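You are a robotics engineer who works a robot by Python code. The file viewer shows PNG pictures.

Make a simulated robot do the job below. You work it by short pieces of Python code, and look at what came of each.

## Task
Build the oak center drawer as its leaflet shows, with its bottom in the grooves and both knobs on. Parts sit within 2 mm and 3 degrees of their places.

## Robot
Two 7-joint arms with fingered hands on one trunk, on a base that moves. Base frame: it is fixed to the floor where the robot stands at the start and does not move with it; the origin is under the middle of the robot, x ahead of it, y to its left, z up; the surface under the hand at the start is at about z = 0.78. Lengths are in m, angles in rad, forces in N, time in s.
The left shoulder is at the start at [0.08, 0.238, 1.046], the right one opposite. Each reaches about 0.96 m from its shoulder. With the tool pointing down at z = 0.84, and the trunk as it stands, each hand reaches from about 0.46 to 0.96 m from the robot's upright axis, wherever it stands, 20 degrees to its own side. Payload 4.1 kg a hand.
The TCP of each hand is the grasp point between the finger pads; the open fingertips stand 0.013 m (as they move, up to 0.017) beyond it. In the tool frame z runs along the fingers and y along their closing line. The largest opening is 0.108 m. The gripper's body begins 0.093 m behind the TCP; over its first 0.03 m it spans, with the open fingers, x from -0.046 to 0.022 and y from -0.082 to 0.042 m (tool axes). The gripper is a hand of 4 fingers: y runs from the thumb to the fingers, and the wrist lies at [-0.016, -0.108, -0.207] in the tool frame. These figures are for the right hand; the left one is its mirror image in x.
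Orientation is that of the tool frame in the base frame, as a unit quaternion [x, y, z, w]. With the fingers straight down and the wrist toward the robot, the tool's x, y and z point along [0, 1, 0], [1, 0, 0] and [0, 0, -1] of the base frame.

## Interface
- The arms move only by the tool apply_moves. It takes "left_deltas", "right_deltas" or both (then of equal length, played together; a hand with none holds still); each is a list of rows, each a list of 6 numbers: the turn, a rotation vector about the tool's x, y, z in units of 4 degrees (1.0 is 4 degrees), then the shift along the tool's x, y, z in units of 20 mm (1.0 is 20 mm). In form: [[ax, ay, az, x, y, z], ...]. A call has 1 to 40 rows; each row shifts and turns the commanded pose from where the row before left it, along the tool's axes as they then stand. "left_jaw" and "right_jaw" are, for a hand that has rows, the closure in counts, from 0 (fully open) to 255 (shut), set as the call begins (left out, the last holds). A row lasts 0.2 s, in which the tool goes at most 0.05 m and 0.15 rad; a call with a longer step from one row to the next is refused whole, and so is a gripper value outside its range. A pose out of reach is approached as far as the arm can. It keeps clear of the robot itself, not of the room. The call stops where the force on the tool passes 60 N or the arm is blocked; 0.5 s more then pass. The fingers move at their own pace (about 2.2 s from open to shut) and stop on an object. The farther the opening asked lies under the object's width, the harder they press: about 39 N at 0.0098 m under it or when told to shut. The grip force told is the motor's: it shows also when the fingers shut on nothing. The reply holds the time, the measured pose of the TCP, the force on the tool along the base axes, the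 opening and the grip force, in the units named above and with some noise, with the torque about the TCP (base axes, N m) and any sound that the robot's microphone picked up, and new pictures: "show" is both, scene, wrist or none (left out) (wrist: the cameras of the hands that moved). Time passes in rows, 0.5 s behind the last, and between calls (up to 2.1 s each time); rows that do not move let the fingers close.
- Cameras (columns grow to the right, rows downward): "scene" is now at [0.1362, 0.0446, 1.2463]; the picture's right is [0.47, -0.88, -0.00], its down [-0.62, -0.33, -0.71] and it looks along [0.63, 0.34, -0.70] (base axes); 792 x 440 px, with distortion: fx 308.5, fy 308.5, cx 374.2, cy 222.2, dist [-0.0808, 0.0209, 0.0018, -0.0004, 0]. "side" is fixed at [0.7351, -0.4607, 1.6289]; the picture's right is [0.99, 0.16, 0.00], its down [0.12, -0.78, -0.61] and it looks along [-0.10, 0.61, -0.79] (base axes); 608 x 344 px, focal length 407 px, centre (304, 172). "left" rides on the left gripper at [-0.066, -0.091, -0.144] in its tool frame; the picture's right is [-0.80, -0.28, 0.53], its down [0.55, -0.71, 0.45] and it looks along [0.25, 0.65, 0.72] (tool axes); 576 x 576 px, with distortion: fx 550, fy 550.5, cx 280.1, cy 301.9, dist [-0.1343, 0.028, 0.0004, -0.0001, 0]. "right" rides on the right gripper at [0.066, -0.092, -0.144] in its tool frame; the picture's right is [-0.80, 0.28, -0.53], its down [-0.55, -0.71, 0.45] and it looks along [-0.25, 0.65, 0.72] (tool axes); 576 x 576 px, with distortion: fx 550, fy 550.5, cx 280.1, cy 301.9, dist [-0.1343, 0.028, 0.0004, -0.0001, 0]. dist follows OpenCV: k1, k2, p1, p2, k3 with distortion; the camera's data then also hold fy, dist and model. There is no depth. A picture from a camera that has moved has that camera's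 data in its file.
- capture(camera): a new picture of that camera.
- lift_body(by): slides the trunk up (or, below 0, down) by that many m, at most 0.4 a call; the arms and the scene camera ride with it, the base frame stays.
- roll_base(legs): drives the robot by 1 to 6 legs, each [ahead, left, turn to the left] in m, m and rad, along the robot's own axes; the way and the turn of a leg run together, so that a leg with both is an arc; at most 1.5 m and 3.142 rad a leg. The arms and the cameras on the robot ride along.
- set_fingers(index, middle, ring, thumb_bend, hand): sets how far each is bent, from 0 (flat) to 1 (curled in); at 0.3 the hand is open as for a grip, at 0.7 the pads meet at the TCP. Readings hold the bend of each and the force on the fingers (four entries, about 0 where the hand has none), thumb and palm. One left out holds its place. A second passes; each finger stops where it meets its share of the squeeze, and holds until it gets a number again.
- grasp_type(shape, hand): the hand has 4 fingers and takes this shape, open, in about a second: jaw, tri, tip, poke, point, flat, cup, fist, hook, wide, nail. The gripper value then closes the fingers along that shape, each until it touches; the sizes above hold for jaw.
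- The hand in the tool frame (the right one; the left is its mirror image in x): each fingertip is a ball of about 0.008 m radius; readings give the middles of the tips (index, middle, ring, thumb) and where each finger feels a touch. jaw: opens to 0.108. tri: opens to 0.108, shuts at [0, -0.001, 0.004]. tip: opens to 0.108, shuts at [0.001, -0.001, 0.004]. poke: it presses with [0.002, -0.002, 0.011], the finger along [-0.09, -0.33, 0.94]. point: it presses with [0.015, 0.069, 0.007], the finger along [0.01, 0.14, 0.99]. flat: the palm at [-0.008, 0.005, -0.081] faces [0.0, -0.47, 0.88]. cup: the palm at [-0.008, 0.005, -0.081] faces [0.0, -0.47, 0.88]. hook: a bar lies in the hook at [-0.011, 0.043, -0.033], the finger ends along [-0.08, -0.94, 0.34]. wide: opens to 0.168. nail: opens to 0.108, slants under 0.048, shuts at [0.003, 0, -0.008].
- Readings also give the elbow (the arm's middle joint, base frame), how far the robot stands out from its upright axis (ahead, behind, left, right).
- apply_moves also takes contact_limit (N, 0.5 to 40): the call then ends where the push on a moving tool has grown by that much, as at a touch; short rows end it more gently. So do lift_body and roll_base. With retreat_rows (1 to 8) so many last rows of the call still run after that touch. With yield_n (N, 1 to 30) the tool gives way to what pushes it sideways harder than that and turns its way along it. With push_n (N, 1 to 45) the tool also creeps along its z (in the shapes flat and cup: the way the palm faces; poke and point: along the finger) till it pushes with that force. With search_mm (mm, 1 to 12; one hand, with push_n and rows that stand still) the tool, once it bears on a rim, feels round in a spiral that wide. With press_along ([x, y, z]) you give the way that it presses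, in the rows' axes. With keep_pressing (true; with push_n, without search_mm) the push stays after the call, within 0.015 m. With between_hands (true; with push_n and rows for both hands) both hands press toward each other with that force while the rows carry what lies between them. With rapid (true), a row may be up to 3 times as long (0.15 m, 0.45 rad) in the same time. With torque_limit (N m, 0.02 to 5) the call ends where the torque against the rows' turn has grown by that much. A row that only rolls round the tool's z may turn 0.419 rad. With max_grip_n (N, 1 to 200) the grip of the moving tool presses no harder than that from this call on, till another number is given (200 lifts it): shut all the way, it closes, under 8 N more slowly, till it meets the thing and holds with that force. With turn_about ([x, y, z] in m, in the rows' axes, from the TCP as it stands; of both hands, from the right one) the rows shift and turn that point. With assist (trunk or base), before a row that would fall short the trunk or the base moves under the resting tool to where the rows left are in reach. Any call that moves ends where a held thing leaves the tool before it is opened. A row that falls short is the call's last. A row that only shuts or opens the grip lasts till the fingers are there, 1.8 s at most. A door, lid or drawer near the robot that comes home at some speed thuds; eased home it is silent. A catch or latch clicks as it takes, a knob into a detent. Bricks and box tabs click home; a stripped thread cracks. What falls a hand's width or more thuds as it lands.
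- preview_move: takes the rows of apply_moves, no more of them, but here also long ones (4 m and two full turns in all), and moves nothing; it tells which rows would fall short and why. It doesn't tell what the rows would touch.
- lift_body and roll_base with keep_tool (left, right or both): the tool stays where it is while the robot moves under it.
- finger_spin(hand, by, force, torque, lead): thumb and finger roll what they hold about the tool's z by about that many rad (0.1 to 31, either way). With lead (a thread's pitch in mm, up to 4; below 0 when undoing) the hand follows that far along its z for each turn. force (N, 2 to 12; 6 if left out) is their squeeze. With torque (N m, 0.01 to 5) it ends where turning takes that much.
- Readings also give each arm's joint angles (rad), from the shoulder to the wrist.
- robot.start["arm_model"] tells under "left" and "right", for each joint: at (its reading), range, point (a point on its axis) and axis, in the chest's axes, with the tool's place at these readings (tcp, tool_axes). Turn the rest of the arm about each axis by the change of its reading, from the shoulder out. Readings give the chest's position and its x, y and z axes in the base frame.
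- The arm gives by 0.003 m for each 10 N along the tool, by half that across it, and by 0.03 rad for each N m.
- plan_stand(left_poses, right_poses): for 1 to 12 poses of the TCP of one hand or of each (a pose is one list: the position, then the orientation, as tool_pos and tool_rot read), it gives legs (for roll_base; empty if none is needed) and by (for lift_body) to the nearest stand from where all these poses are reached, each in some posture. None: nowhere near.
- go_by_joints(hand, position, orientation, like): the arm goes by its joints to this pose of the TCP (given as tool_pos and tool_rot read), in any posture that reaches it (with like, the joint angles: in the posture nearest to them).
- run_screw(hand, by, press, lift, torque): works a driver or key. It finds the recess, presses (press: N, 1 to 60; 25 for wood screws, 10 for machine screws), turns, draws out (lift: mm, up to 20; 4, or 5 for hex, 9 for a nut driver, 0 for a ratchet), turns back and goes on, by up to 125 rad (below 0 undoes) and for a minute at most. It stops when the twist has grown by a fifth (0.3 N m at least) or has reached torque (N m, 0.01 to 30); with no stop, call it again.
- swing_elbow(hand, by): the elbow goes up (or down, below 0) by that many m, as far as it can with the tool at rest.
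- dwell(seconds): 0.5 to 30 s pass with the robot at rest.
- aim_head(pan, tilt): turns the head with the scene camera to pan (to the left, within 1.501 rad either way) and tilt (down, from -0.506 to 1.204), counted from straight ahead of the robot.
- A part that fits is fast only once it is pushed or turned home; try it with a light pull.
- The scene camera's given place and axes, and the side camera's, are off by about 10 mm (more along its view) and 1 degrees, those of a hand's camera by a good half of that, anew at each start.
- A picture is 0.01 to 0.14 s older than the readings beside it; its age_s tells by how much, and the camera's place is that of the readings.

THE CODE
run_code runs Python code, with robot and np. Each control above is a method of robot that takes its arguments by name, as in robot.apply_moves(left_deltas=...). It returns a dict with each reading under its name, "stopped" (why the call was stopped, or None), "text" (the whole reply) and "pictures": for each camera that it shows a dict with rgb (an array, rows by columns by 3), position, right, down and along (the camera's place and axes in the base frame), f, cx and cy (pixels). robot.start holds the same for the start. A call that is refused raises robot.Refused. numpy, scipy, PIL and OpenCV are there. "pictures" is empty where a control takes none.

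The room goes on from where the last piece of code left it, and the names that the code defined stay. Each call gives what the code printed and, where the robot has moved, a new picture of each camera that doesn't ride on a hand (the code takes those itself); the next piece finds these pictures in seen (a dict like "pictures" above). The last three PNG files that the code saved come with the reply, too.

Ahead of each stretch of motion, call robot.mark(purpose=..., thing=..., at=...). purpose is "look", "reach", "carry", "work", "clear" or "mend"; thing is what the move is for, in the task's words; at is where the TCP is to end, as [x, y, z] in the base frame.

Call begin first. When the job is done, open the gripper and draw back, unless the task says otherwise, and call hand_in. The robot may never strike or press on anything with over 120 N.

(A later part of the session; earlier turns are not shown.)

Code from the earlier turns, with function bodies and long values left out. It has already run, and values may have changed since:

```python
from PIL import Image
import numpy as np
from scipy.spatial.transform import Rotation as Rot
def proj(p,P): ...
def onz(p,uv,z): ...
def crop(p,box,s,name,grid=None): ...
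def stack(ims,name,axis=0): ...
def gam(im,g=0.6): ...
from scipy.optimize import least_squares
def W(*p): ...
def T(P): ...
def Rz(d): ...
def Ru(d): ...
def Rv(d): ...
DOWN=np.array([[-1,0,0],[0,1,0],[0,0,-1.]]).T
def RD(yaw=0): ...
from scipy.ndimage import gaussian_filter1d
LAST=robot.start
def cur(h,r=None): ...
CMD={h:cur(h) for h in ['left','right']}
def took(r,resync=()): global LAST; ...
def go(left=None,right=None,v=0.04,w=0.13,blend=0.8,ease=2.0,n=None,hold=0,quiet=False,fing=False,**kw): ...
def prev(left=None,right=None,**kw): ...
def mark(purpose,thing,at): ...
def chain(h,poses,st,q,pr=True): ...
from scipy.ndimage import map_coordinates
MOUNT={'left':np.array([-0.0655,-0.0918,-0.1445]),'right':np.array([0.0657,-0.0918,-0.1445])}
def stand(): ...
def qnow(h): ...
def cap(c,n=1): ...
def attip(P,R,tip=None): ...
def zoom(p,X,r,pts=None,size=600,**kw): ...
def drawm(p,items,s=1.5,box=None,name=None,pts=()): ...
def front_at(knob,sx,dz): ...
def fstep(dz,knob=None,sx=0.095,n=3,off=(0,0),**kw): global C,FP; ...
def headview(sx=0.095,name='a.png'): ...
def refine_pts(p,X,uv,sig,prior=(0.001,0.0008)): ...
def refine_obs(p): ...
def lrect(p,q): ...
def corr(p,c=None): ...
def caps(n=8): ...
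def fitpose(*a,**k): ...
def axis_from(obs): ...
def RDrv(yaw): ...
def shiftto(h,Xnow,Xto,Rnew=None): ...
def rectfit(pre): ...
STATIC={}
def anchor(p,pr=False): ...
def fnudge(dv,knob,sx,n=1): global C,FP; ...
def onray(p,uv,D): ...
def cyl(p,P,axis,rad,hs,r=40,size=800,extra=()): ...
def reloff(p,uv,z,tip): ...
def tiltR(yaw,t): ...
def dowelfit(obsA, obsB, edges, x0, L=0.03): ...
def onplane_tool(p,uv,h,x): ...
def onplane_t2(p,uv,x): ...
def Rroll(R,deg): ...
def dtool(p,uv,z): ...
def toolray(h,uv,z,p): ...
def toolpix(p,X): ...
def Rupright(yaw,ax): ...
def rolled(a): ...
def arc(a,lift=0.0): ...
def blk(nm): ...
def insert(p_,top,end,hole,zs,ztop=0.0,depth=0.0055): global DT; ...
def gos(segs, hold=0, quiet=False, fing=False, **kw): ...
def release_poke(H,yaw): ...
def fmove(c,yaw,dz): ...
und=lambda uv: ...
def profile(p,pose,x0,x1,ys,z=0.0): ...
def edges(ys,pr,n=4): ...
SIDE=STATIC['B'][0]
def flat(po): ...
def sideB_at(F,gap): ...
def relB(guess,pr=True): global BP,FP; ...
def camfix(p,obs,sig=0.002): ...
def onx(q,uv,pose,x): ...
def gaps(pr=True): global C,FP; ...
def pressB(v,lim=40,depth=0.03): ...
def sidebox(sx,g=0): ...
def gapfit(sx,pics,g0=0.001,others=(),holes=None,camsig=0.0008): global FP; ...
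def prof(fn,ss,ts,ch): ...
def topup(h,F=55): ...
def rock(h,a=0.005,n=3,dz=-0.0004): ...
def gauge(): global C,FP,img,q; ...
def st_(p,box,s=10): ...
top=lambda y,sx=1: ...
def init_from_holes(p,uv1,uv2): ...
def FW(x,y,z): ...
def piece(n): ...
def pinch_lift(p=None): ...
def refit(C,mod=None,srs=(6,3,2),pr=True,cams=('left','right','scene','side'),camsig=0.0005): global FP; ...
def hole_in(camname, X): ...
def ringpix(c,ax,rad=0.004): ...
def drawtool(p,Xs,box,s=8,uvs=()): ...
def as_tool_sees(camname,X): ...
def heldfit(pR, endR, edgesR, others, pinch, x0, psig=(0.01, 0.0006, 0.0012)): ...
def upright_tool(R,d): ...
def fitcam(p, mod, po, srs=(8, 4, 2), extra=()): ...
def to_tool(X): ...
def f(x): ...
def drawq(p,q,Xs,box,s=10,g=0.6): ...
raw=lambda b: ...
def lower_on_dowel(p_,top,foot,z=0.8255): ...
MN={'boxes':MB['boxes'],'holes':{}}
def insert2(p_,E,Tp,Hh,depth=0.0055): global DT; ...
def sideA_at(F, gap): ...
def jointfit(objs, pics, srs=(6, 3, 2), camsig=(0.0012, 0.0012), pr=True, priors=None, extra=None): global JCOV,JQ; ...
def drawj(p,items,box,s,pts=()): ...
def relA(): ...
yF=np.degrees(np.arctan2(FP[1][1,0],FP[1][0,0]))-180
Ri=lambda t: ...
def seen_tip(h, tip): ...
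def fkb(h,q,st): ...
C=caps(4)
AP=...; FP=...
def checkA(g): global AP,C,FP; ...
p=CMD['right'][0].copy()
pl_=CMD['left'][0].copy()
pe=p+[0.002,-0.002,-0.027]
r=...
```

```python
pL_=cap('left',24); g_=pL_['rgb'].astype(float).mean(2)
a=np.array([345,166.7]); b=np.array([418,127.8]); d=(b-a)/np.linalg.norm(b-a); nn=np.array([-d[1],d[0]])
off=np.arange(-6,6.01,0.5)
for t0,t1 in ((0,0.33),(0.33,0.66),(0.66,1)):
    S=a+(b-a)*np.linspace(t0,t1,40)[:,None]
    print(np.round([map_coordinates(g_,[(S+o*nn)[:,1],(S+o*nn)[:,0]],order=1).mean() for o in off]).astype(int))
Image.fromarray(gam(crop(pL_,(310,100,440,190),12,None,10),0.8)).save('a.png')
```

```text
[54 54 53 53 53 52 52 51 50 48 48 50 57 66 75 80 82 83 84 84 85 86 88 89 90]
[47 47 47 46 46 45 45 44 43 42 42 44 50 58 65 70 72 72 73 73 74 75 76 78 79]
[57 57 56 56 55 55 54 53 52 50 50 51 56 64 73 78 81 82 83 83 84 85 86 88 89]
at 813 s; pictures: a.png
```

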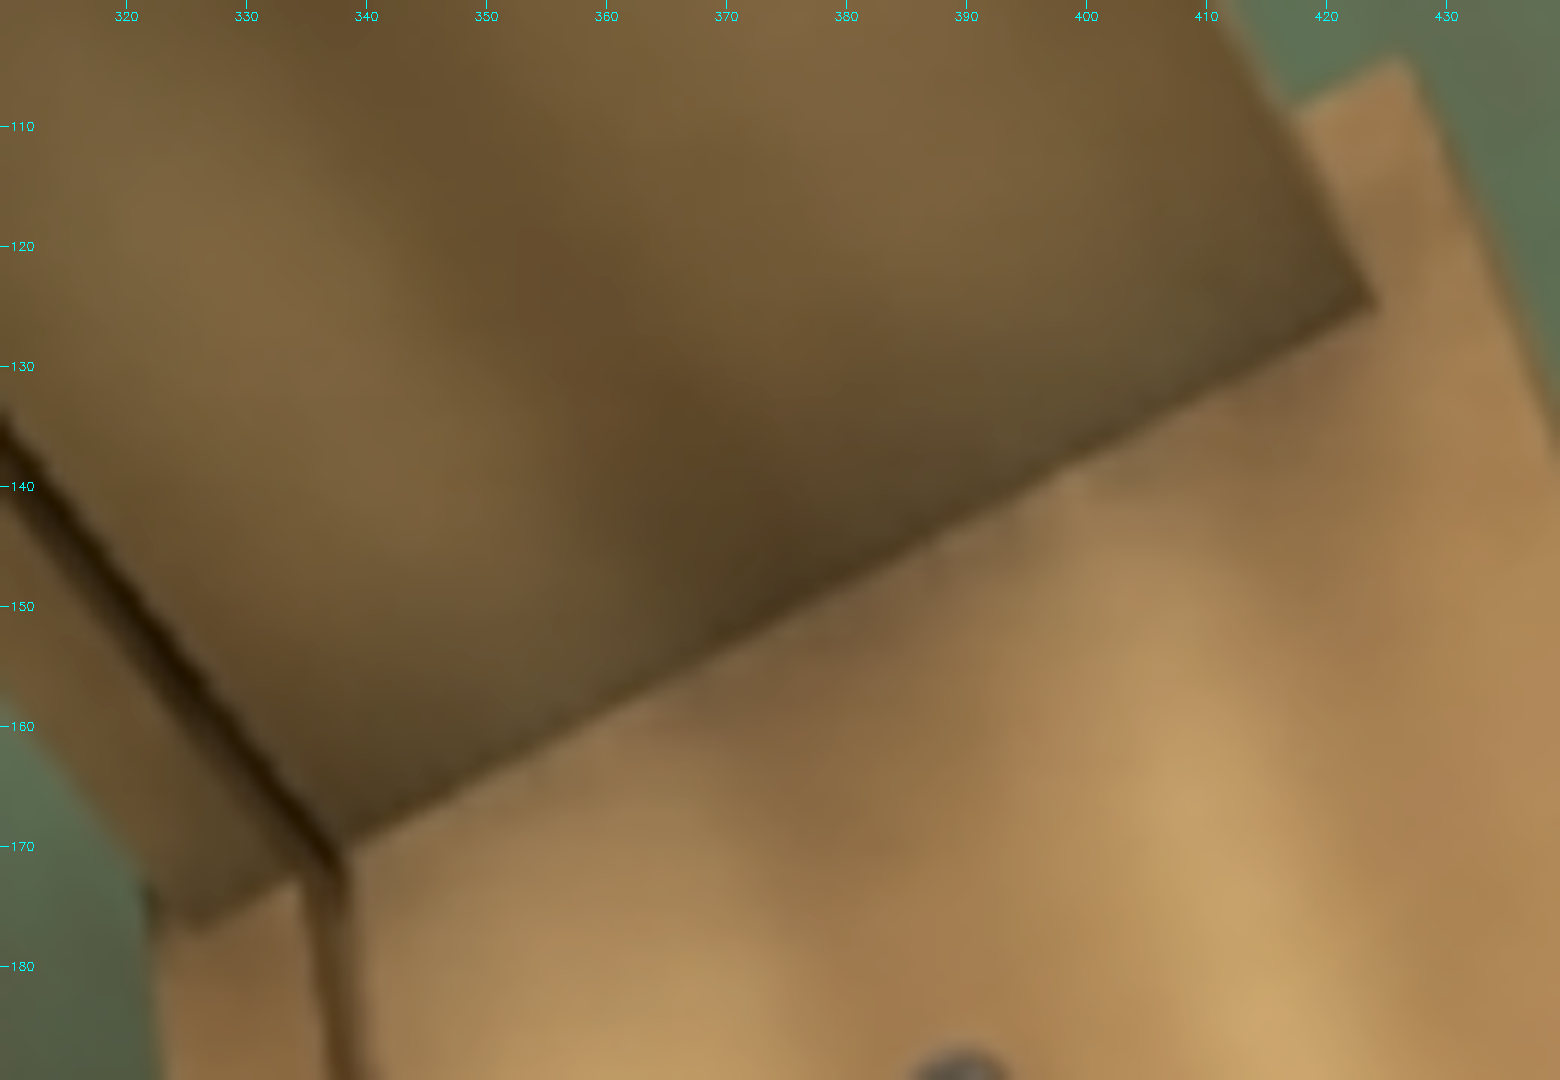

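```python
S_=cap('scene',10); anchor(S_,True); q=corr(S_)
def table_edge(p,q,vs):
    out=[]
    for v in vs:
        us=np.arange(-0.62,-0.56,0.0005); uv=proj(q,W(np.c_[us,np.full(len(us),v),np.full(len(us),0.781)])); im=p['rgb'].astype(float)
        g=map_coordinates(im[:,:,1],[uv[:,1],uv[:,0]],order=1); out.append(us[np.argmax(gaussian_filter1d(g,2,order=1))])
    return np.array(out)
print(table_edge(S_,q,[0.55,0.65,0.75,0.85,0.95,1.05]))
BOT=STATIC['bot'][0]; PB=fitpose(BOT,STATIC['bot'][1],[S_,C['side']],(3,2),prior=(0.002,0.002,0.0001,0.05,0.05,1))
st=stand(); yw=-30; RDg=RD(yw); RP0=Rz(yw)@Ru(90)@DOWN
d0=np.array([-0.345,0.917,0.795]); dvec=np.array([-0.142,-0.018,0]); pin=np.array([-0.624,0.917-0.018-0.0806+0.020,0.7825])
q=chain('left',[('now',)+CMD['left'],('up',(-0.22,0.75,1.02),RD(-70)),('over',d0+[0,0,0.05],RDg),('d0',d0,RDg),('d1',d0+dvec,RDg),('lift',d0+dvec+[-0.06,-0.05,0.06],RDg)],st,qnow('left'))
for dz in (-0.12,-0.16):
    st2=st[:3]+(st[3]+dz,); print(dz)
    ps=[('lift',d0+dvec+[-0.06,-0.05,0.06],RDg),('out',pin+[-0.045,-0.07,0.05],Rz(yw)@Ru(55)@DOWN),('pre',pin-0.055*RP0[:,2],RP0),('pin',pin,RP0)]
    ps+=[('a%d'%a,pin+[0,0.02*a/90,0.141*np.sin(np.radians(a))],Ru(-a)@RP0) for a in (30,60,90)]+[('mid',(-0.508,0.858,0.922),RD(0)),('up',(-0.42,0.80,1.14),RD(-5)),('over',FW(0,-0.045,0.15+0.141+0.015),RD(yF)),('down',FW(0,-0.045,0.135),RD(yF))]
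    chain('left',ps,st2,q)
    chain('right',[('now',)+CMD['right'],('hold',FW(-0.1625,0.03,0.135),RD(yF+90)),('hold2',FW(-0.1625,0.03,0.165),RD(yF))],st2,qnow('right'))
```

```text
scene (118, 1, 54) mad 0.12 [ 0.   -0.01 -0.01] [ 0.1 -0.  -0.1]
[-0.591  -0.5915 -0.5915 -0.5915 -0.592  -0.591 ]
fit [-0.3659  0.9172  0.7835] rot [-0.   -0.    0.07] sd [0.61 0.67 0.1 ] [0.05 0.05 0.35]
    scene 30 edge mad 0.12 holes  cam [ 0. -0. -0.]
    side 17 edge mad 0.06 holes  cam [-0.  0.  0.]
  now          [ 1.47  0.69 -1.35  1.77  1.69 -0.75 -0.16] err 0.0000 0.0000 elbow [-0.6   0.56  1.22]
  up           [ 1.41  0.74 -1.19  1.78  1.5  -0.97  0.11] err 0.0000 0.0000 elbow [-0.62  0.55  1.21]
  over         [ 1.15  0.57 -1.19  1.2   1.05 -0.82  0.42] err 0.0000 0.0000 elbow [-0.59  0.54  1.09]
  d0           [ 1.06  0.48 -1.11  1.1   0.98 -0.79  0.34] err 0.0000 0.0000 elbow [-0.57  0.53  1.05]
  d1           [ 0.93  0.71 -0.98  1.22  1.1  -0.8   0.12] err 0.0000 0.0000 elbow [-0.67  0.49  1.05]
  lift         [ 0.85  0.94 -0.88  1.53  1.14 -0.9   0.17] err 0.0000 0.0000 elbow [-0.74  0.44  1.08]
-0.12
  lift         [ 0.98  1.04 -0.82  1.62  1.26 -1.07  0.21] err 0.0000 0.0000 elbow [-0.75  0.45  1.01]
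  out          [ 0.3   1.37 -0.76  1.79  1.14  0.44  0.13] err 0.0000 0.0000 elbow [-0.85  0.26  0.99]
  pre          [ 0.36  0.87 -0.8   1.18  0.81  1.19  0.25] err 0.0000 0.0000 elbow [-0.75  0.32  0.84]
  pin          [ 0.45  0.73 -0.73  1.    0.69  1.15  0.33] err 0.0000 0.0000 elbow [-0.71  0.36  0.82]
  a30          [ 0.31  0.95 -0.44  1.62  0.83  0.22  0.42] err 0.0000 0.0000 elbow [-0.78  0.3   0.86]
  a60          [ 0.54  1.19 -0.52  1.74  1.1  -0.38  0.68] err 0.0000 0.0000 elbow [-0.82  0.34  0.97]
  a90          [ 0.93  1.17 -0.65  1.49  1.54 -0.99  0.59] err 0.0000 0.0000 elbow [-0.79  0.41  1.04]
  mid          [ 1.2   1.02 -1.01  1.72  1.   -1.28  0.98] err 0.0000 0.0000 elbow [-0.73  0.48  1.07]
  up           [ 1.71  1.06 -1.12  1.76  1.39 -1.47  1.01] err 0.0000 0.0000 elbow [-0.69  0.49  1.22]
  over         [ 2.1   0.21 -1.33  1.26  1.44 -1.43  1.36] err 0.0000 0.0000 elbow [-0.35  0.51  1.28]
  down         [ 1.87  0.18 -1.48  1.48  1.19 -1.33  1.62] err 0.0000 0.0000 elbow [-0.37  0.55  1.19]
  now          [ 0.68  1.87 -0.62  2.31  1.35 -0.81  0.74] err 0.0000 0.0000 elbow [0.36 0.22 1.19]
  hold         [ 0.71  1.55 -0.39  1.91  2.19 -1.38 -0.82] err 0.0000 0.0000 elbow [0.36 0.29 1.11]
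  hold2        [ 0.6   1.71 -0.37  2.41  1.24 -1.32  1.19] err 0.0001 0.0001 elbow [0.36 0.25 1.15]
-0.16
  lift         [ 1.04  1.06 -0.8   1.63  1.3  -1.13  0.21] err 0.0000 0.0000 elbow [-0.76  0.46  0.99]
  out          [ 0.29  1.42 -0.68  1.85  1.19  0.38  0.13] err 0.0000 0.0000 elbow [-0.86  0.26  0.97]
  pre          [ 0.33  0.94 -0.75  1.33  0.84  1.1   0.22] err 0.0000 0.0000 elbow [-0.77  0.31  0.82]
  pin          [ 0.42  0.8  -0.69  1.17  0.73  1.04  0.29] err 0.0000 0.0000 elbow [-0.73  0.35  0.79]
  a30          [ 0.31  0.97 -0.36  1.7   0.91  0.11  0.37] err 0.0000 0.0000 elbow [-0.79  0.3   0.83]
  a60          [ 0.56  1.19 -0.42  1.77  1.15 -0.5   0.64] err 0.0000 0.0000 elbow [-0.82  0.34  0.93]
  a90          [ 0.96  1.16 -0.58  1.48  1.53 -1.09  0.6 ] err 0.0000 0.0000 elbow [-0.79  0.42  1.  ]
  mid          [ 1.26  1.04 -1.    1.71  1.06 -1.33  0.95] err 0.0000 0.0000 elbow [-0.73  0.49  1.05]
  up           [ 1.8   1.05 -1.14  1.68  1.45 -1.5   0.97] err 0.0000 0.0000 elbow [-0.68  0.48  1.21]
  over         [ 2.16  0.2  -1.31  1.16  1.5  -1.46  1.29] err 0.0000 0.0000 elbow [-0.35  0.5   1.26]
  down         [ 1.93  0.2  -1.45  1.46  1.26 -1.34  1.57] err 0.0000 0.0000 elbow [-0.37  0.54  1.18]
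  now          [ 0.76  1.87 -0.56  2.28  1.49 -0.9   0.68] err 0.0000 0.0000 elbow [0.36 0.22 1.16]
  hold         [ 0.78  1.55 -0.36  1.88  2.22 -1.46 -0.77] err 0.0000 0.0000 elbow [0.36 0.3  1.08]
  hold2        [ 0.72  1.72 -0.37  2.37  1.35 -1.37  1.15] err 0.0001 0.0001 elbow [0.36 0.25 1.12]
at 813 s; pictures: none, as the robot has not moved
```

```python
pl_=CMD['left'][0]; pr_=CMD['right'][0]
d0=np.array([-0.345,0.917,0.795]); RDg=Rz(-30)@Ru(0.7)@DOWN
mark('reach','bottom',d0)
r=gos([dict(left=[pl_+[0,0,0.018]],right=[pr_+[0,-0.002,0.022]],n=3,ease=1),dict(left=[(np.array([-0.23,0.76,1.02]),RD(-70)),(d0+[0,0,0.17],RDg)])],quiet=True)
took(robot.grasp_type(shape='jaw',hand='left'))
r=took(robot.lift_body(by=-0.125,keep_tool='right')); print(r['stopped'],stand())
for h in CMD: CMD[h]=cur(h)
print(CMD['left'][0],CMD['right'][0],qnow('right'),qnow('left'))
r=go(left=[(d0+[0,0,0.010],RDg)],n=5,ease=1.5,left_jaw=70,quiet=True)
r=go(left=[d0+[0,0,-0.006]],v=0.003,ease=0,contact_limit=4,fing=True)
C=caps(3)
stack([gam(C['left']['rgb'],.8),gam(C['right']['rgb'],.8)],'b.png',1);
```

```text
None (np.float64(-0.2463866584903236), np.float64(0.1002144677989294), np.float64(-0.11250755003562789), 1.0693)
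[-0.3456  0.9149  0.8397] [0.1588 0.6431 1.0039] [ 0.691  1.902 -0.559  2.313  1.433 -0.829  0.712] [ 1.492  0.75  -1.536  1.398  1.302 -0.728  0.604]
STOPPED: stopped in row 6 (left hand): the force on the tool changed by as much as was asked; the commanded pose now lies on the row's line, as far along as the tool got
left p [-0.343   0.9172  0.7956] d(mm) [2.  0.2 6.6] dR [-0.1 -0.2 -0.2] F [ 0.6  0.3 -0.1] M [-0.01  0.02 -0.02] w 0.0801 g 0.0
   ff [0.0, 0.1, 0.0, 0.0, 0.4, 0.0] tips [[-0.0085, 0.0481, 0.0046], [0.0104, 0.0472, 0.0035], [0.0274, 0.0462, 0.0], [0.005, -0.0473, 0.0032]] bend [0.41, 0.41, 0.41, 0.4]
  | left_touch: [-, -, -, [0.0014, -0.0528, 0.0122]] | left joints allow a turn about the tool's z of: [0.873, -1.745] | stops so far: 4, the hardest at 68 N | stopped in row 6 (left hand): the force on the tool changed by as much as was asked; the commanded pose now lies on the row's line, as far along as the tool got
at 823 s; pictures: scene, side, b.png
```

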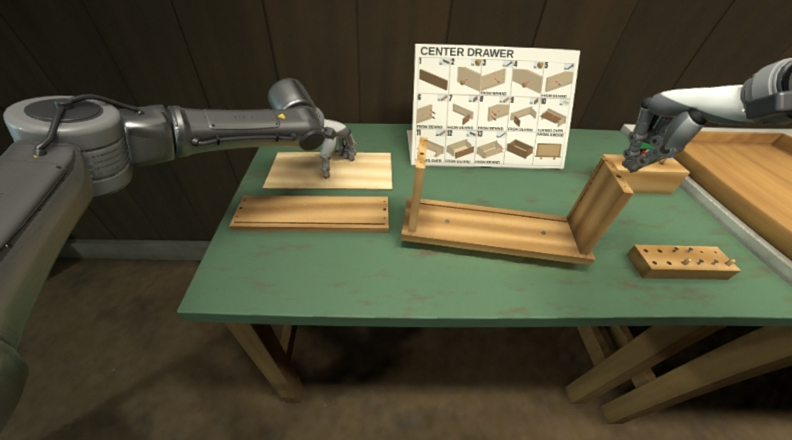

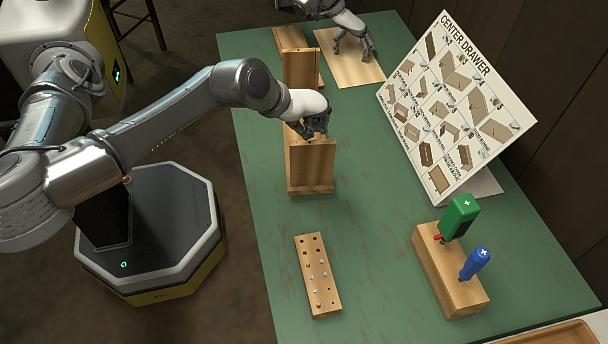

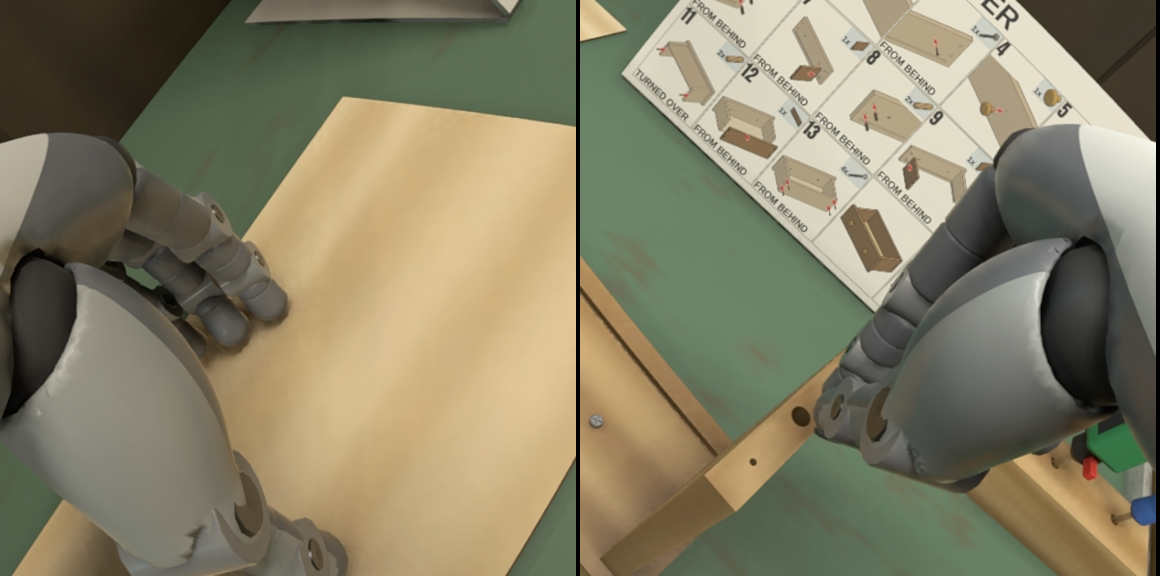

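```python
PB0=PB; STATIC.pop('bot'); p=CMD['left'][0]; dvec=np.array([-0.148,-0.018,0])
mark('work','bottom',p+dvec)
r=gos([dict(left=[p],n=3,ease=0),dict(left=[p+dvec],v=0.016,ease=2)],push_n=7,fing=True)
C=caps(4)
PB=fitpose(BOT,(PB0[0]+cur('left')[0]-p,PB0[1]),[C['left'],C['scene'],C['side']],(15,8,3,2),prior=(0.01,0.01,0.0002,0.05,0.05,4))
stack([drawm(C['left'],[(BOT,PB)],s=1.2),drawm(C['scene'],[(BOT,PB)],s=4,box=(150,110,400,250))],'a.png',1);
```

```text
left p [-0.4904  0.8991  0.7947] d(mm) [ 0.7 -0.1 -0.9] dR [ 0.2 -0.2  0. ] F [ 2.  -0.2  6.2] M [ 0.03  0.03 -0.03] w 0.0808 g 0.1
   ff [0.1, 3.1, 0.0, 0.0, 3.7, 0.1] tips [[-0.0085, 0.0481, 0.0046], [0.0093, 0.0485, 0.0038], [0.0274, 0.0462, 0.0], [0.0057, -0.0517, 0.0019]] bend [0.41, 0.4, 0.41, 0.4]
  | left_touch: [-, [0.012, 0.0478, 0.0124], -, [0.0018, -0.0572, 0.0115]] | left joints allow a turn about the tool's z of: [0.873, -2.269] | stops so far: 4, the hardest at 68 N
fit [-0.6125  0.9175  0.7826] rot [-0.    0.    0.07] sd [1.78 0.77 0.19] [0.05 0.05 0.3 ]
    left 10 edge mad 0.04 holes  cam [-0.  0.  0.]
    scene 4 edge mad 0.55 holes  cam [ 0. -0. -0.]
    side 5 edge mad 0.17 holes  cam [-0. -0.  0.]
at 827 s; pictures: scene, side, a.png
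```

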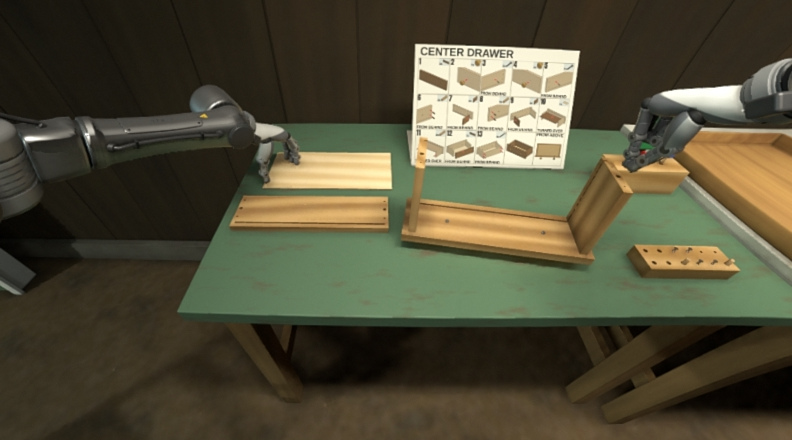

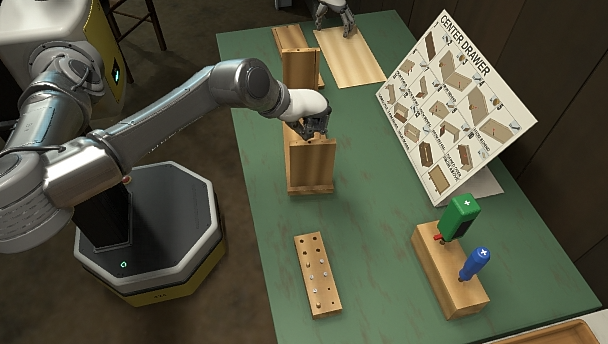

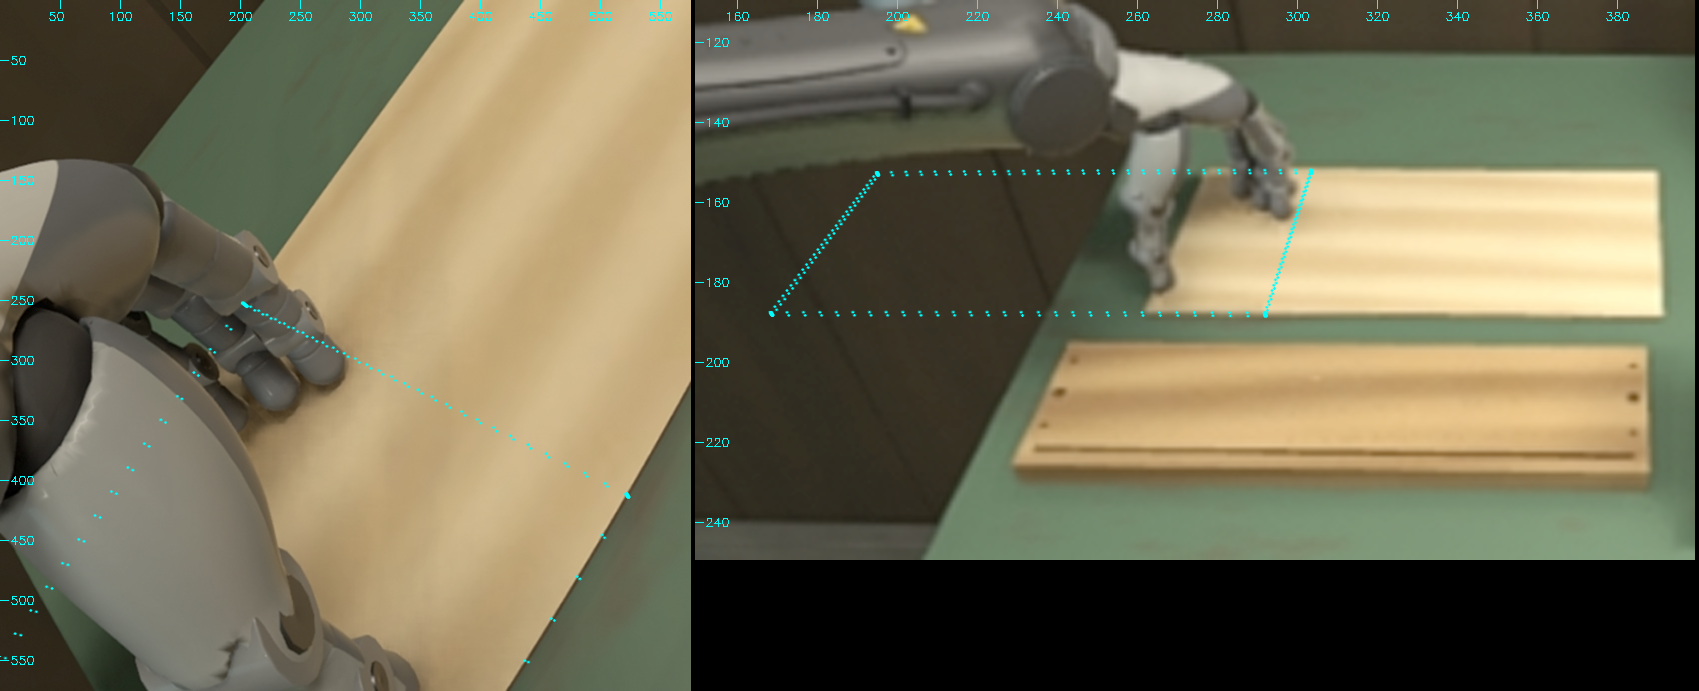

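```python
PB=PB0
RH=Rz(-93)@Ru(-6)@DOWN@Rot.from_rotvec([0,np.radians(-7),0]).as_matrix()
ft=np.array(LAST['left_fingertips']); print((ft@RH.T).round(4))
MID=ft[1]; h0=attip((-0.2053+0.0125,0.917,0.781+0.008),RH,MID); dvec=np.array([-0.153,-0.018,0]); print(h0[0])
p=CMD['left'][0]
wl=[p+[0.01,0,0.025],(h0[0]+[-0.03,0,0.03],Rz(-85)@DOWN),(h0[0]+[0,0,0.010],RH)]
prev(left=wl+[h0[0],h0[0]+dvec])
chain('left',[('now',)+CMD['left'],('h0',)+h0,('h1',h0[0]+dvec,RH)],stand(),qnow('left'));
```

```text
[[ 0.0469 -0.0115 -0.0085]
 [ 0.0481  0.0063 -0.0099]
 [ 0.047   0.0248 -0.0082]
 [-0.0513  0.0081  0.0028]]
[-0.2409  0.9107  0.7989]
16 rows: left hand would fall short: row 9, 10, 11 (row 9: the arm is stretched; short by 0.003 m and 0.017 rad; no clear posture reaches the last pose from here; it does with the base 0.1 m ahead and 0.0 to the left; it does with the tool turned by [0.471, -0.209, -0.087] rad about the base axes; with assist the robot looks for a place from which the rows are in reach)
left fingertips at the last pose, as now bent (base frame): [[0.671, 0.67, 0.787], [0.687, 0.675, 0.785], [0.704, 0.683, 0.787], [0.65, 0.767, 0.798]]
  now          [ 1.31  0.96 -1.45  1.42  1.42 -0.66  0.3 ] err 0.0000 0.0000 elbow [-0.7   0.51  1.07]
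  h0           [ 1.51  0.1  -0.8   0.24  1.6  -1.48 -1.21] err 0.0561 0.0561 elbow [-0.38  0.56  1.06]
  h1           [ 1.46  0.29 -0.76  0.24  1.59 -1.6  -1.37] err 0.0250 0.0561 elbow [-0.46  0.58  1.06]
at 827 s; pictures: scene, side
```

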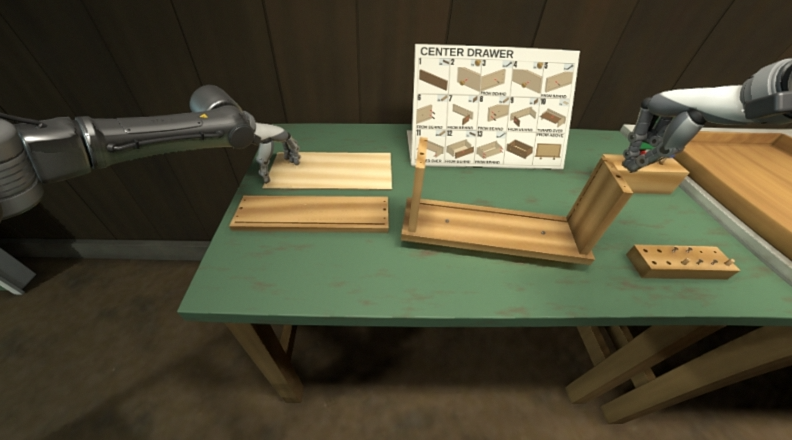

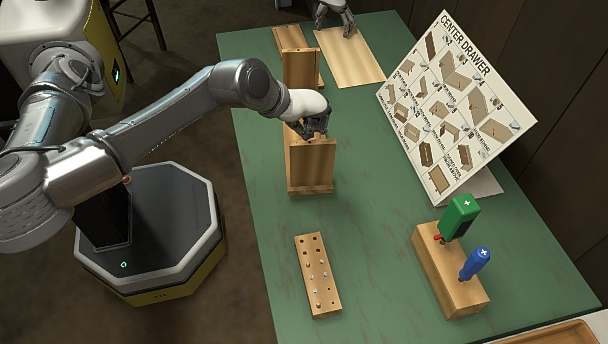

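```python
def hookR(lean):
    mk=lambda x:Rz(x[0])@Rv(-lean)@Ru(x[1])@DOWN
    s=least_squares(lambda x:((ft[2]-ft[3])@mk(x).T)[[0,2]]*100,[-13.,0.]); return mk(s.x),s.x
for lean in (20,28):
    RH,x=hookR(lean); cm=(ft[2]+ft[3])/2; h0=attip((-0.2053+0.0125,0.905,0.781+0.008),RH,cm)
    print(lean,x,(h0[0]+ft@RH.T).round(4).tolist(),'wrist',h0[0]+RH@[0.016,-0.108,-0.207],'cam',h0[0]+RH@MOUNT['left'])
    wl=[p+[0.01,0,0.025],(h0[0]+[-0.03,0,0.03],RH),(h0[0]+[0,0,0.010],RH)]
    prev(left=wl+[h0[0],h0[0]+dvec])
    q=chain('left',[('now',)+CMD['left'],('h0',)+h0],stand(),qnow('left')); print(fkb('left',q,stand())[2][3:].round(3))
print('B top corners',FW(0.1625,-0.057,0.15),FW(0.1625,0.044,0.15))
for uv in [(246,21),(508,23),(521,5)]: print(T(onz(corr(cap('scene')),(408,168),0.781)[0])); break
```

```text
20 [-13.3118   3.5147] [[-0.158, 0.9491, 0.7971], [-0.1745, 0.9534, 0.7918], [-0.1928, 0.9551, 0.789], [-0.1928, 0.8549, 0.789]] wrist [-0.2864  0.8061  0.9782] cam [-0.1868  0.8031  0.9484]
15 rows: every row is in reach
left fingertips at the last pose, as now bent (base frame): [[0.73, 0.656, 0.793], [0.728, 0.672, 0.788], [0.724, 0.69, 0.785], [0.631, 0.651, 0.785]]
  now          [ 1.31  0.96 -1.45  1.42  1.42 -0.66  0.3 ] err 0.0000 0.0000 elbow [-0.7   0.51  1.07]
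  h0           [ 1.24  0.41 -1.19  1.24  0.9  -0.83  1.1 ] err 0.0000 0.0000 elbow [-0.52  0.56  0.98]
[[-0.525  0.56   0.98 ]
 [-0.45   0.639  0.965]
 [-0.287  0.806  0.978]
 [-0.264  0.837  0.939]]
28 [-14.1846   5.6553] [[-0.1595, 0.9491, 0.802], [-0.175, 0.9534, 0.7944], [-0.1928, 0.9551, 0.789], [-0.1928, 0.8549, 0.789]] wrist [-0.3125  0.8061  0.9628] cam [-0.2097  0.8031  0.9476]
15 rows: every row is in reach
left fingertips at the last pose, as now bent (base frame): [[0.73, 0.657, 0.798], [0.728, 0.673, 0.791], [0.724, 0.69, 0.786], [0.631, 0.651, 0.786]]
  now          [ 1.31  0.96 -1.45  1.42  1.42 -0.66  0.3 ] err 0.0000 0.0000 elbow [-0.7   0.51  1.07]
  h0           [ 1.18  0.44 -1.13  1.27  0.91 -0.72  1.11] err 0.0000 0.0000 elbow [-0.54  0.55  0.96]
[[-0.543  0.552  0.963]
 [-0.47   0.633  0.949]
 [-0.313  0.806  0.963]
 [-0.285  0.837  0.927]]
B top corners [-0.1575  0.7577  0.9724] [-0.1737  0.658   0.9747]
[-0.1595  0.9272  0.781 ]
at 827 s; pictures: scene, side
```

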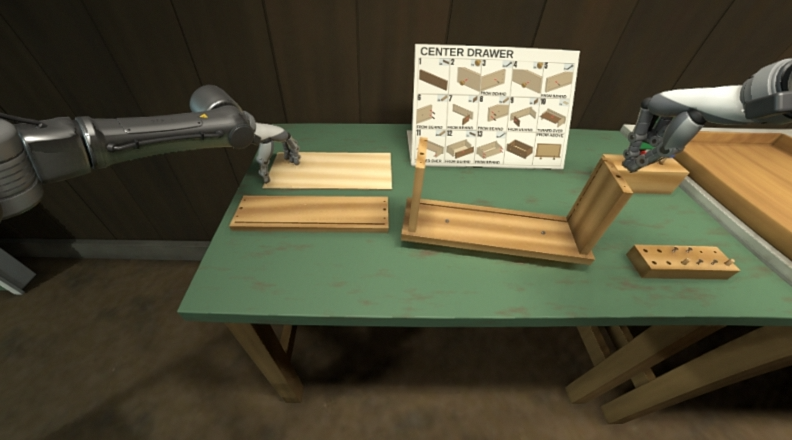

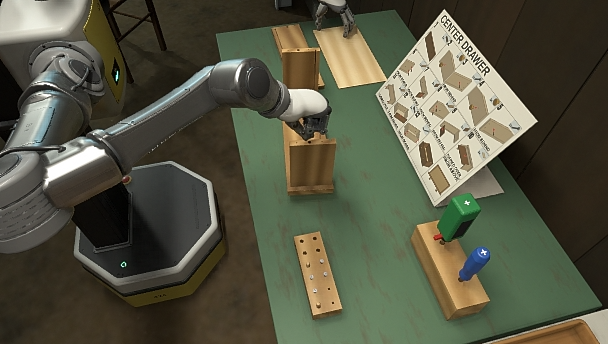

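```python
mark('mend','bottom',(-0.193,0.912,0.793))
go(left=[p+[0.01,0,0.025],(np.array([-0.36,0.905,0.83]),Rz(-18)@Rv(-10)@DOWN)],quiet=True)
took(robot.grasp_type(shape='tip',hand='left'))
r=go(left=[(np.array([-0.205,0.912,0.812]),Rz(-2)@Rv(-25)@DOWN)],left_jaw=75,hold=1,quiet=True)
ft=np.array(r['left_fingertips']); print(ft)
mk=lambda x:Rz(x[0])@Rv(-25)@Ru(x[1])@DOWN
s=least_squares(lambda x:((ft[0]-ft[3])@mk(x).T)[[0,2]]*100,[-3.,0.]); RH=mk(s.x); print(s.x)
h0=attip((-0.2053+0.0125,0.912,0.781+0.008),RH,(ft[0]+ft[3])/2)
r=go(left=[(h0[0]+[0,0,0.008],RH),h0[0]+[0,0,-0.005]],v=0.004,ease=0,blend=0.3,contact_limit=3,fing=True)
C=caps(2)
stack([gam(C['left']['rgb'],.8),zoom(C['scene'],W(h0[0]),40,[],size=640)],'b.png',1);
```

```text
[[ 0.      0.0462  0.0038]
 [ 0.0092 -0.0043 -0.0511]
 [ 0.027  -0.0082 -0.0605]
 [ 0.0048 -0.0462  0.0026]]
[ 3.2812 -0.6439]
STOPPED: stopped in row 7 (left hand): the force on the tool changed by as much as was asked; the commanded pose now lies on the row's line, as far along as the tool got
left p [-0.193   0.9119  0.7933] d(mm) [-1.  -0.2  5.4] dR [-0.4  0.4  0. ] F [-0.1  0.4  0.3] M [-0.01  0.03  0.01] w 0.0738 g 0.0
   ff [0.1, 0.1, 0.0, 0.0, 0.6, 0.1] tips [[0.0, 0.0462, 0.0038], [0.0092, -0.0043, -0.0511], [0.027, -0.0082, -0.0605], [0.0048, -0.0462, 0.0026]] bend [0.41, 0.93, 0.95, 0.43]
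  | left_touch: [-, -, -, [0.0124, -0.0492, 0.0115]] | left joints allow a turn about the tool's z of: [0.524, -1.047] | stops so far: 4, the hardest at 68 N | stopped in row 7 (left hand): the force on the tool changed by as much as was asked; the commanded pose now lies on the row's line, as far along as the tool got
at 833 s; pictures: scene, side, b.png
```

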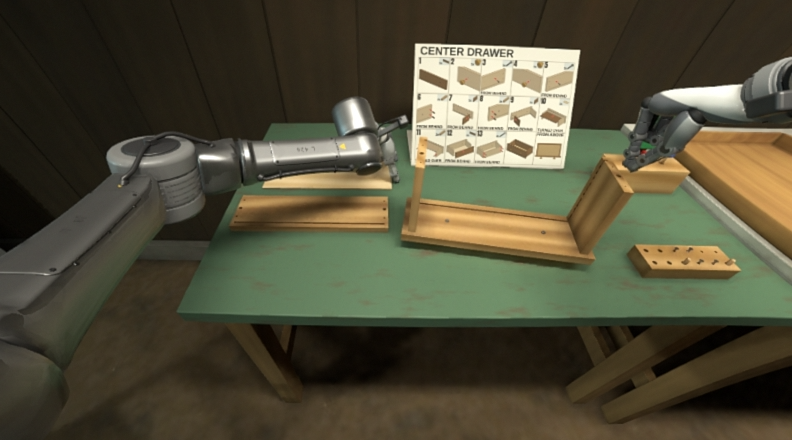

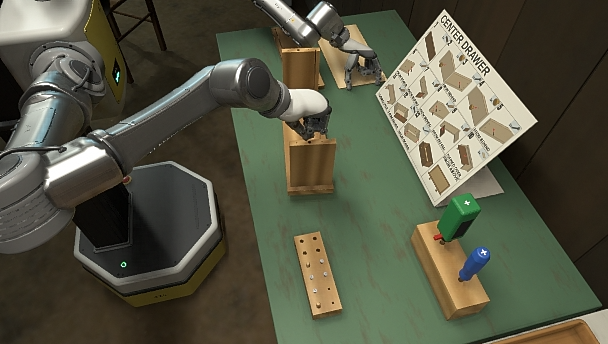

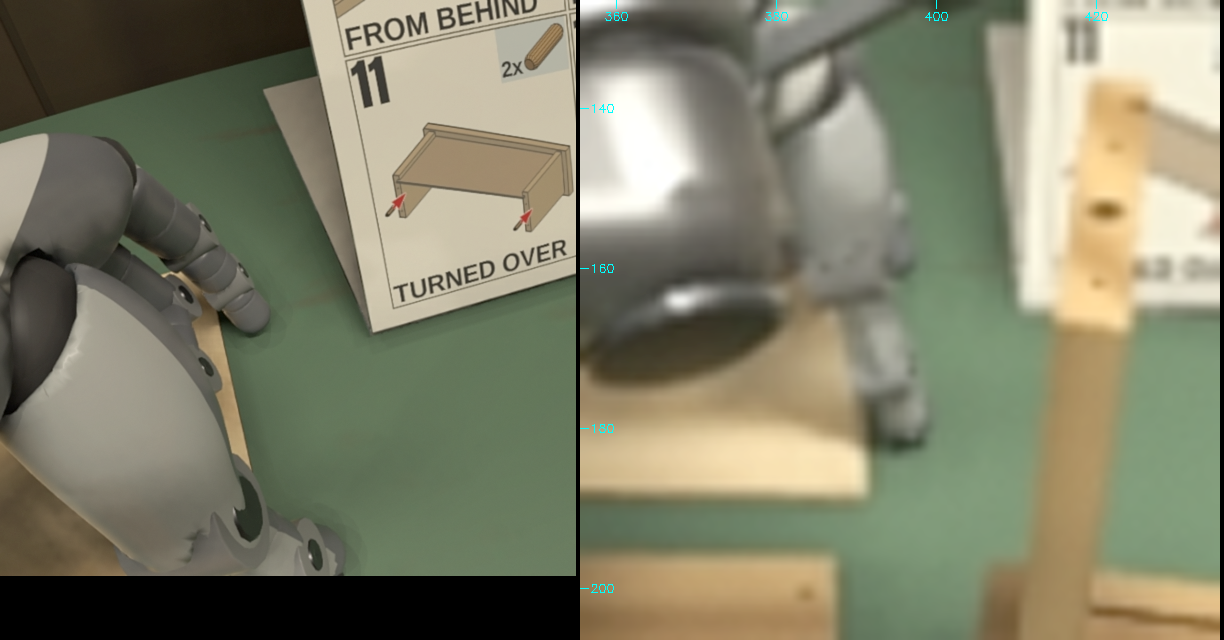

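```python
p,R=CMD['left']; dvec=np.array([-0.153,-0.012,0])
mark('work','bottom',p+dvec)
r=gos([dict(left=[p],n=3,ease=0),dict(left=[p+dvec],v=0.015,ease=2.5)],push_n=4,press_along=[float(x) for x in R.T@[0,0,-1]],fing=True)
C=caps(4)
PB=fitpose(BOT,(PB0[0]+[-0.147,-0.010,0],PB0[1]),[C['left'],C['scene'],C['side']],(15,8,3,2),prior=(0.01,0.01,0.0002,0.05,0.05,4))
stack([drawm(C['left'],[(BOT,PB)],s=1.2),drawm(C['scene'],[(BOT,PB)],s=4,box=(150,110,400,250))],'a.png',1);
```

```text
left p [-0.3462  0.8985  0.7938] d(mm) [-0.2 -1.3  0.5] dR [-0.  -0.2 -0. ] F [-0.  -2.1  5. ] M [-0.17 -0.04  0.03] w 0.0591 g 0.0
   ff [0.0, 0.1, 0.0, 0.0, 4.8, 0.1] tips [[-0.0008, 0.0326, 0.0043], [0.0088, -0.0049, -0.0529], [0.0277, -0.0084, -0.0619], [0.0041, -0.04, 0.0034]] bend [0.51, 0.94, 0.96, 0.44]
  | left_touch: [-, -, -, [0.0107, -0.0434, 0.0102]] | left joints allow a turn about the tool's z of: [0.524, -1.571] | stops so far: 4, the hardest at 68 N
fit [-0.5092  0.9083  0.7835] rot [ 0.   -0.   -1.03] sd [0.65 0.95 0.2 ] [0.05 0.05 0.4 ]
    left 3 edge mad 0.04 holes  cam [0. 0. 0.]
    scene 3 edge mad 0.35 holes  cam [-0. -0. -0.]
    side 11 edge mad 0.38 holes  cam [-0. -0.  0.]
at 838 s; pictures: scene, side, a.png
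```

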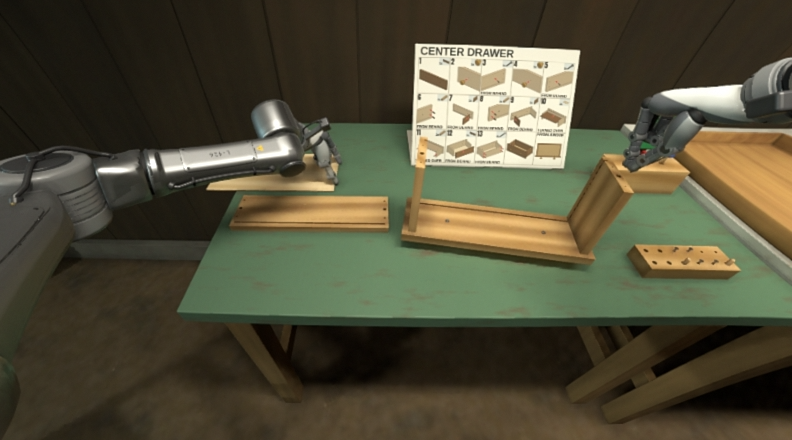

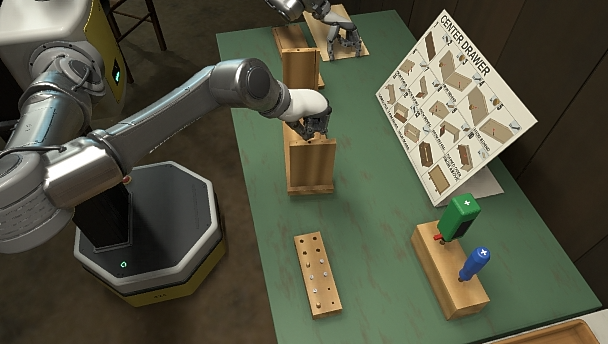

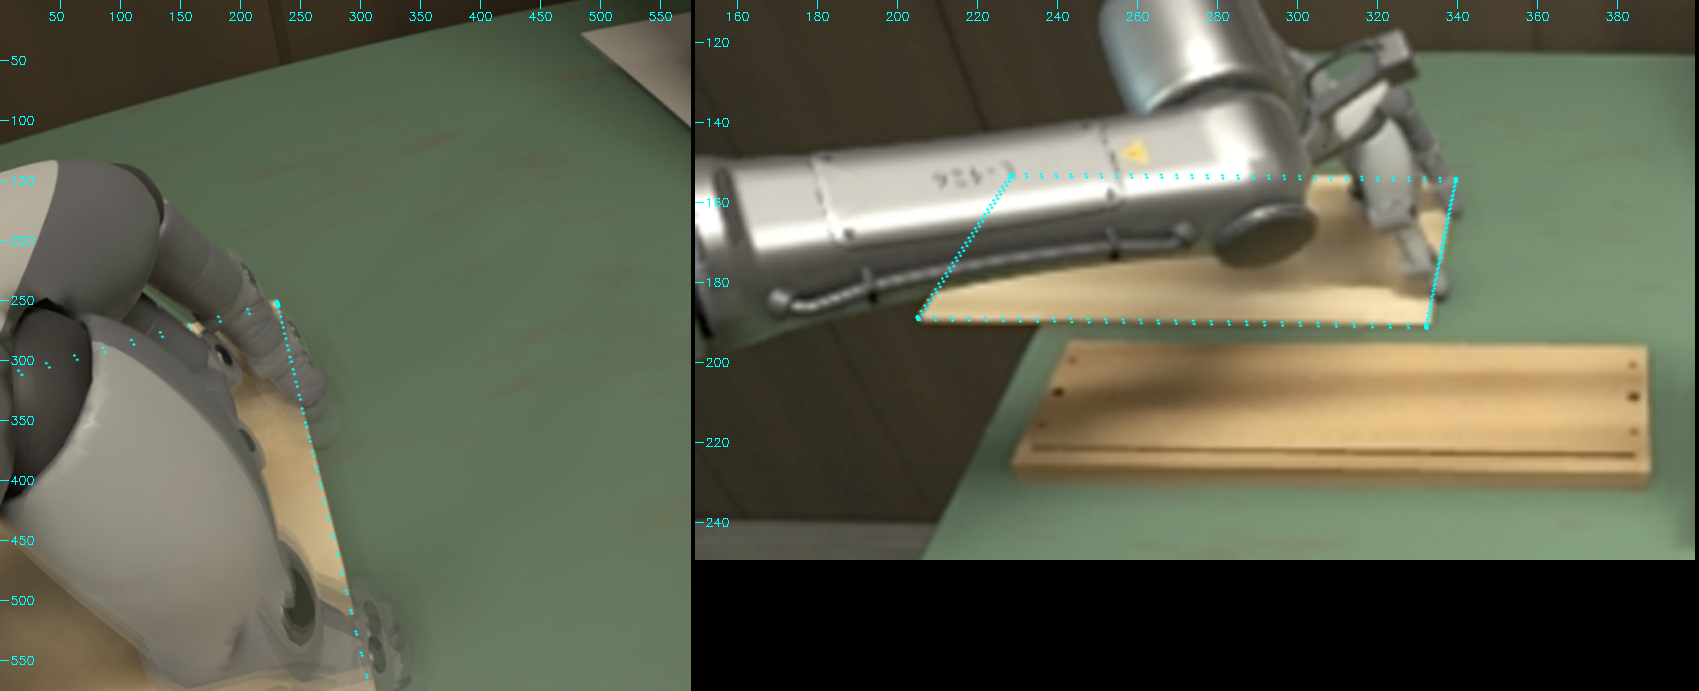

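```python
p,R=CMD['left']; RP0=Rz(-30)@Ru(90)@DOWN; pin=np.array([-0.626,0.850,0.7825])
w1=[p+[0.006,0,0.03],(np.array([-0.45,0.87,0.86]),Rz(-15)@Rv(-10)@Ru(10)@DOWN)]
w2=[(np.array([-0.63,0.80,0.86]),Rz(-30)@Ru(50)@DOWN),(pin-0.075*RP0[:,2]+[0,0,0.012],Rz(-30)@Ru(85)@DOWN),(pin-0.050*RP0[:,2],RP0)]
w3=[(pin+[0,0.01*a/90,0.141*np.sin(np.radians(a))],Ru(-a)@RP0) for a in (0,30,60,90)]+[(np.array([-0.508,0.86,0.922]),RD(0))]
prev(left=w1+w2); prev(left=w1+w2+w3)
chain('left',[('now',)+CMD['left']]+[('w',)+(w if isinstance(w,tuple) else (w,R)) for w in w1+w2+w3],stand(),qnow('left'));
```

```text
18 rows: every row is in reach
left fingertips at the last pose, as now bent (base frame): [[0.488, 0.917, 0.826], [0.434, 0.932, 0.777], [0.427, 0.951, 0.773], [0.487, 0.922, 0.735]]
35 rows: every row is in reach
left fingertips at the last pose, as now bent (base frame): [[0.631, 0.825, 0.916], [0.582, 0.814, 0.971], [0.571, 0.829, 0.98], [0.545, 0.793, 0.917]]
  now          [ 1.21  0.79 -1.32  1.5   0.93 -0.76  1.41] err 0.0000 0.0000 elbow [-0.66  0.53  1.01]
  w            [ 1.15  0.75 -1.12  1.52  0.93 -0.91  1.31] err 0.0000 0.0000 elbow [-0.65  0.52  1.  ]
  w            [ 1.07  1.01 -1.05  1.73  0.93 -0.84  0.91] err 0.0000 0.0000 elbow [-0.74  0.47  1.02]
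  w            [ 0.28  1.18 -0.52  1.73  0.41  0.14  0.75] err 0.0000 0.0000 elbow [-0.83  0.28  0.93]
  w            [ 0.22  0.77 -0.42  1.23  0.42  0.96  0.49] err 0.0000 0.0000 elbow [-0.74  0.28  0.8 ]
  w            [ 0.32  0.68 -0.46  1.04  0.42  1.1   0.48] err 0.0000 0.0000 elbow [-0.71  0.32  0.79]
  w            [ 0.45  0.62 -0.51  0.89  0.42  1.13  0.48] err 0.0000 0.0000 elbow [-0.68  0.37  0.8 ]
  w            [ 0.32  0.89 -0.4   1.54  0.48  0.23  0.73] err 0.0000 0.0000 elbow [-0.77  0.31  0.84]
  w            [ 0.72  1.33 -0.88  1.71  0.92 -0.16  1.  ] err 0.0000 0.0000 elbow [-0.83  0.35  1.03]
  w            [ 1.13  1.28 -1.01  1.48  1.74 -0.81  0.56] err 0.0000 0.0000 elbow [-0.8   0.41  1.09]
  w            [ 1.31  1.07 -1.18  1.72  1.06 -1.19  1.02] err 0.0000 0.0000 elbow [-0.73  0.48  1.1 ]
at 838 s; pictures: scene, side
```

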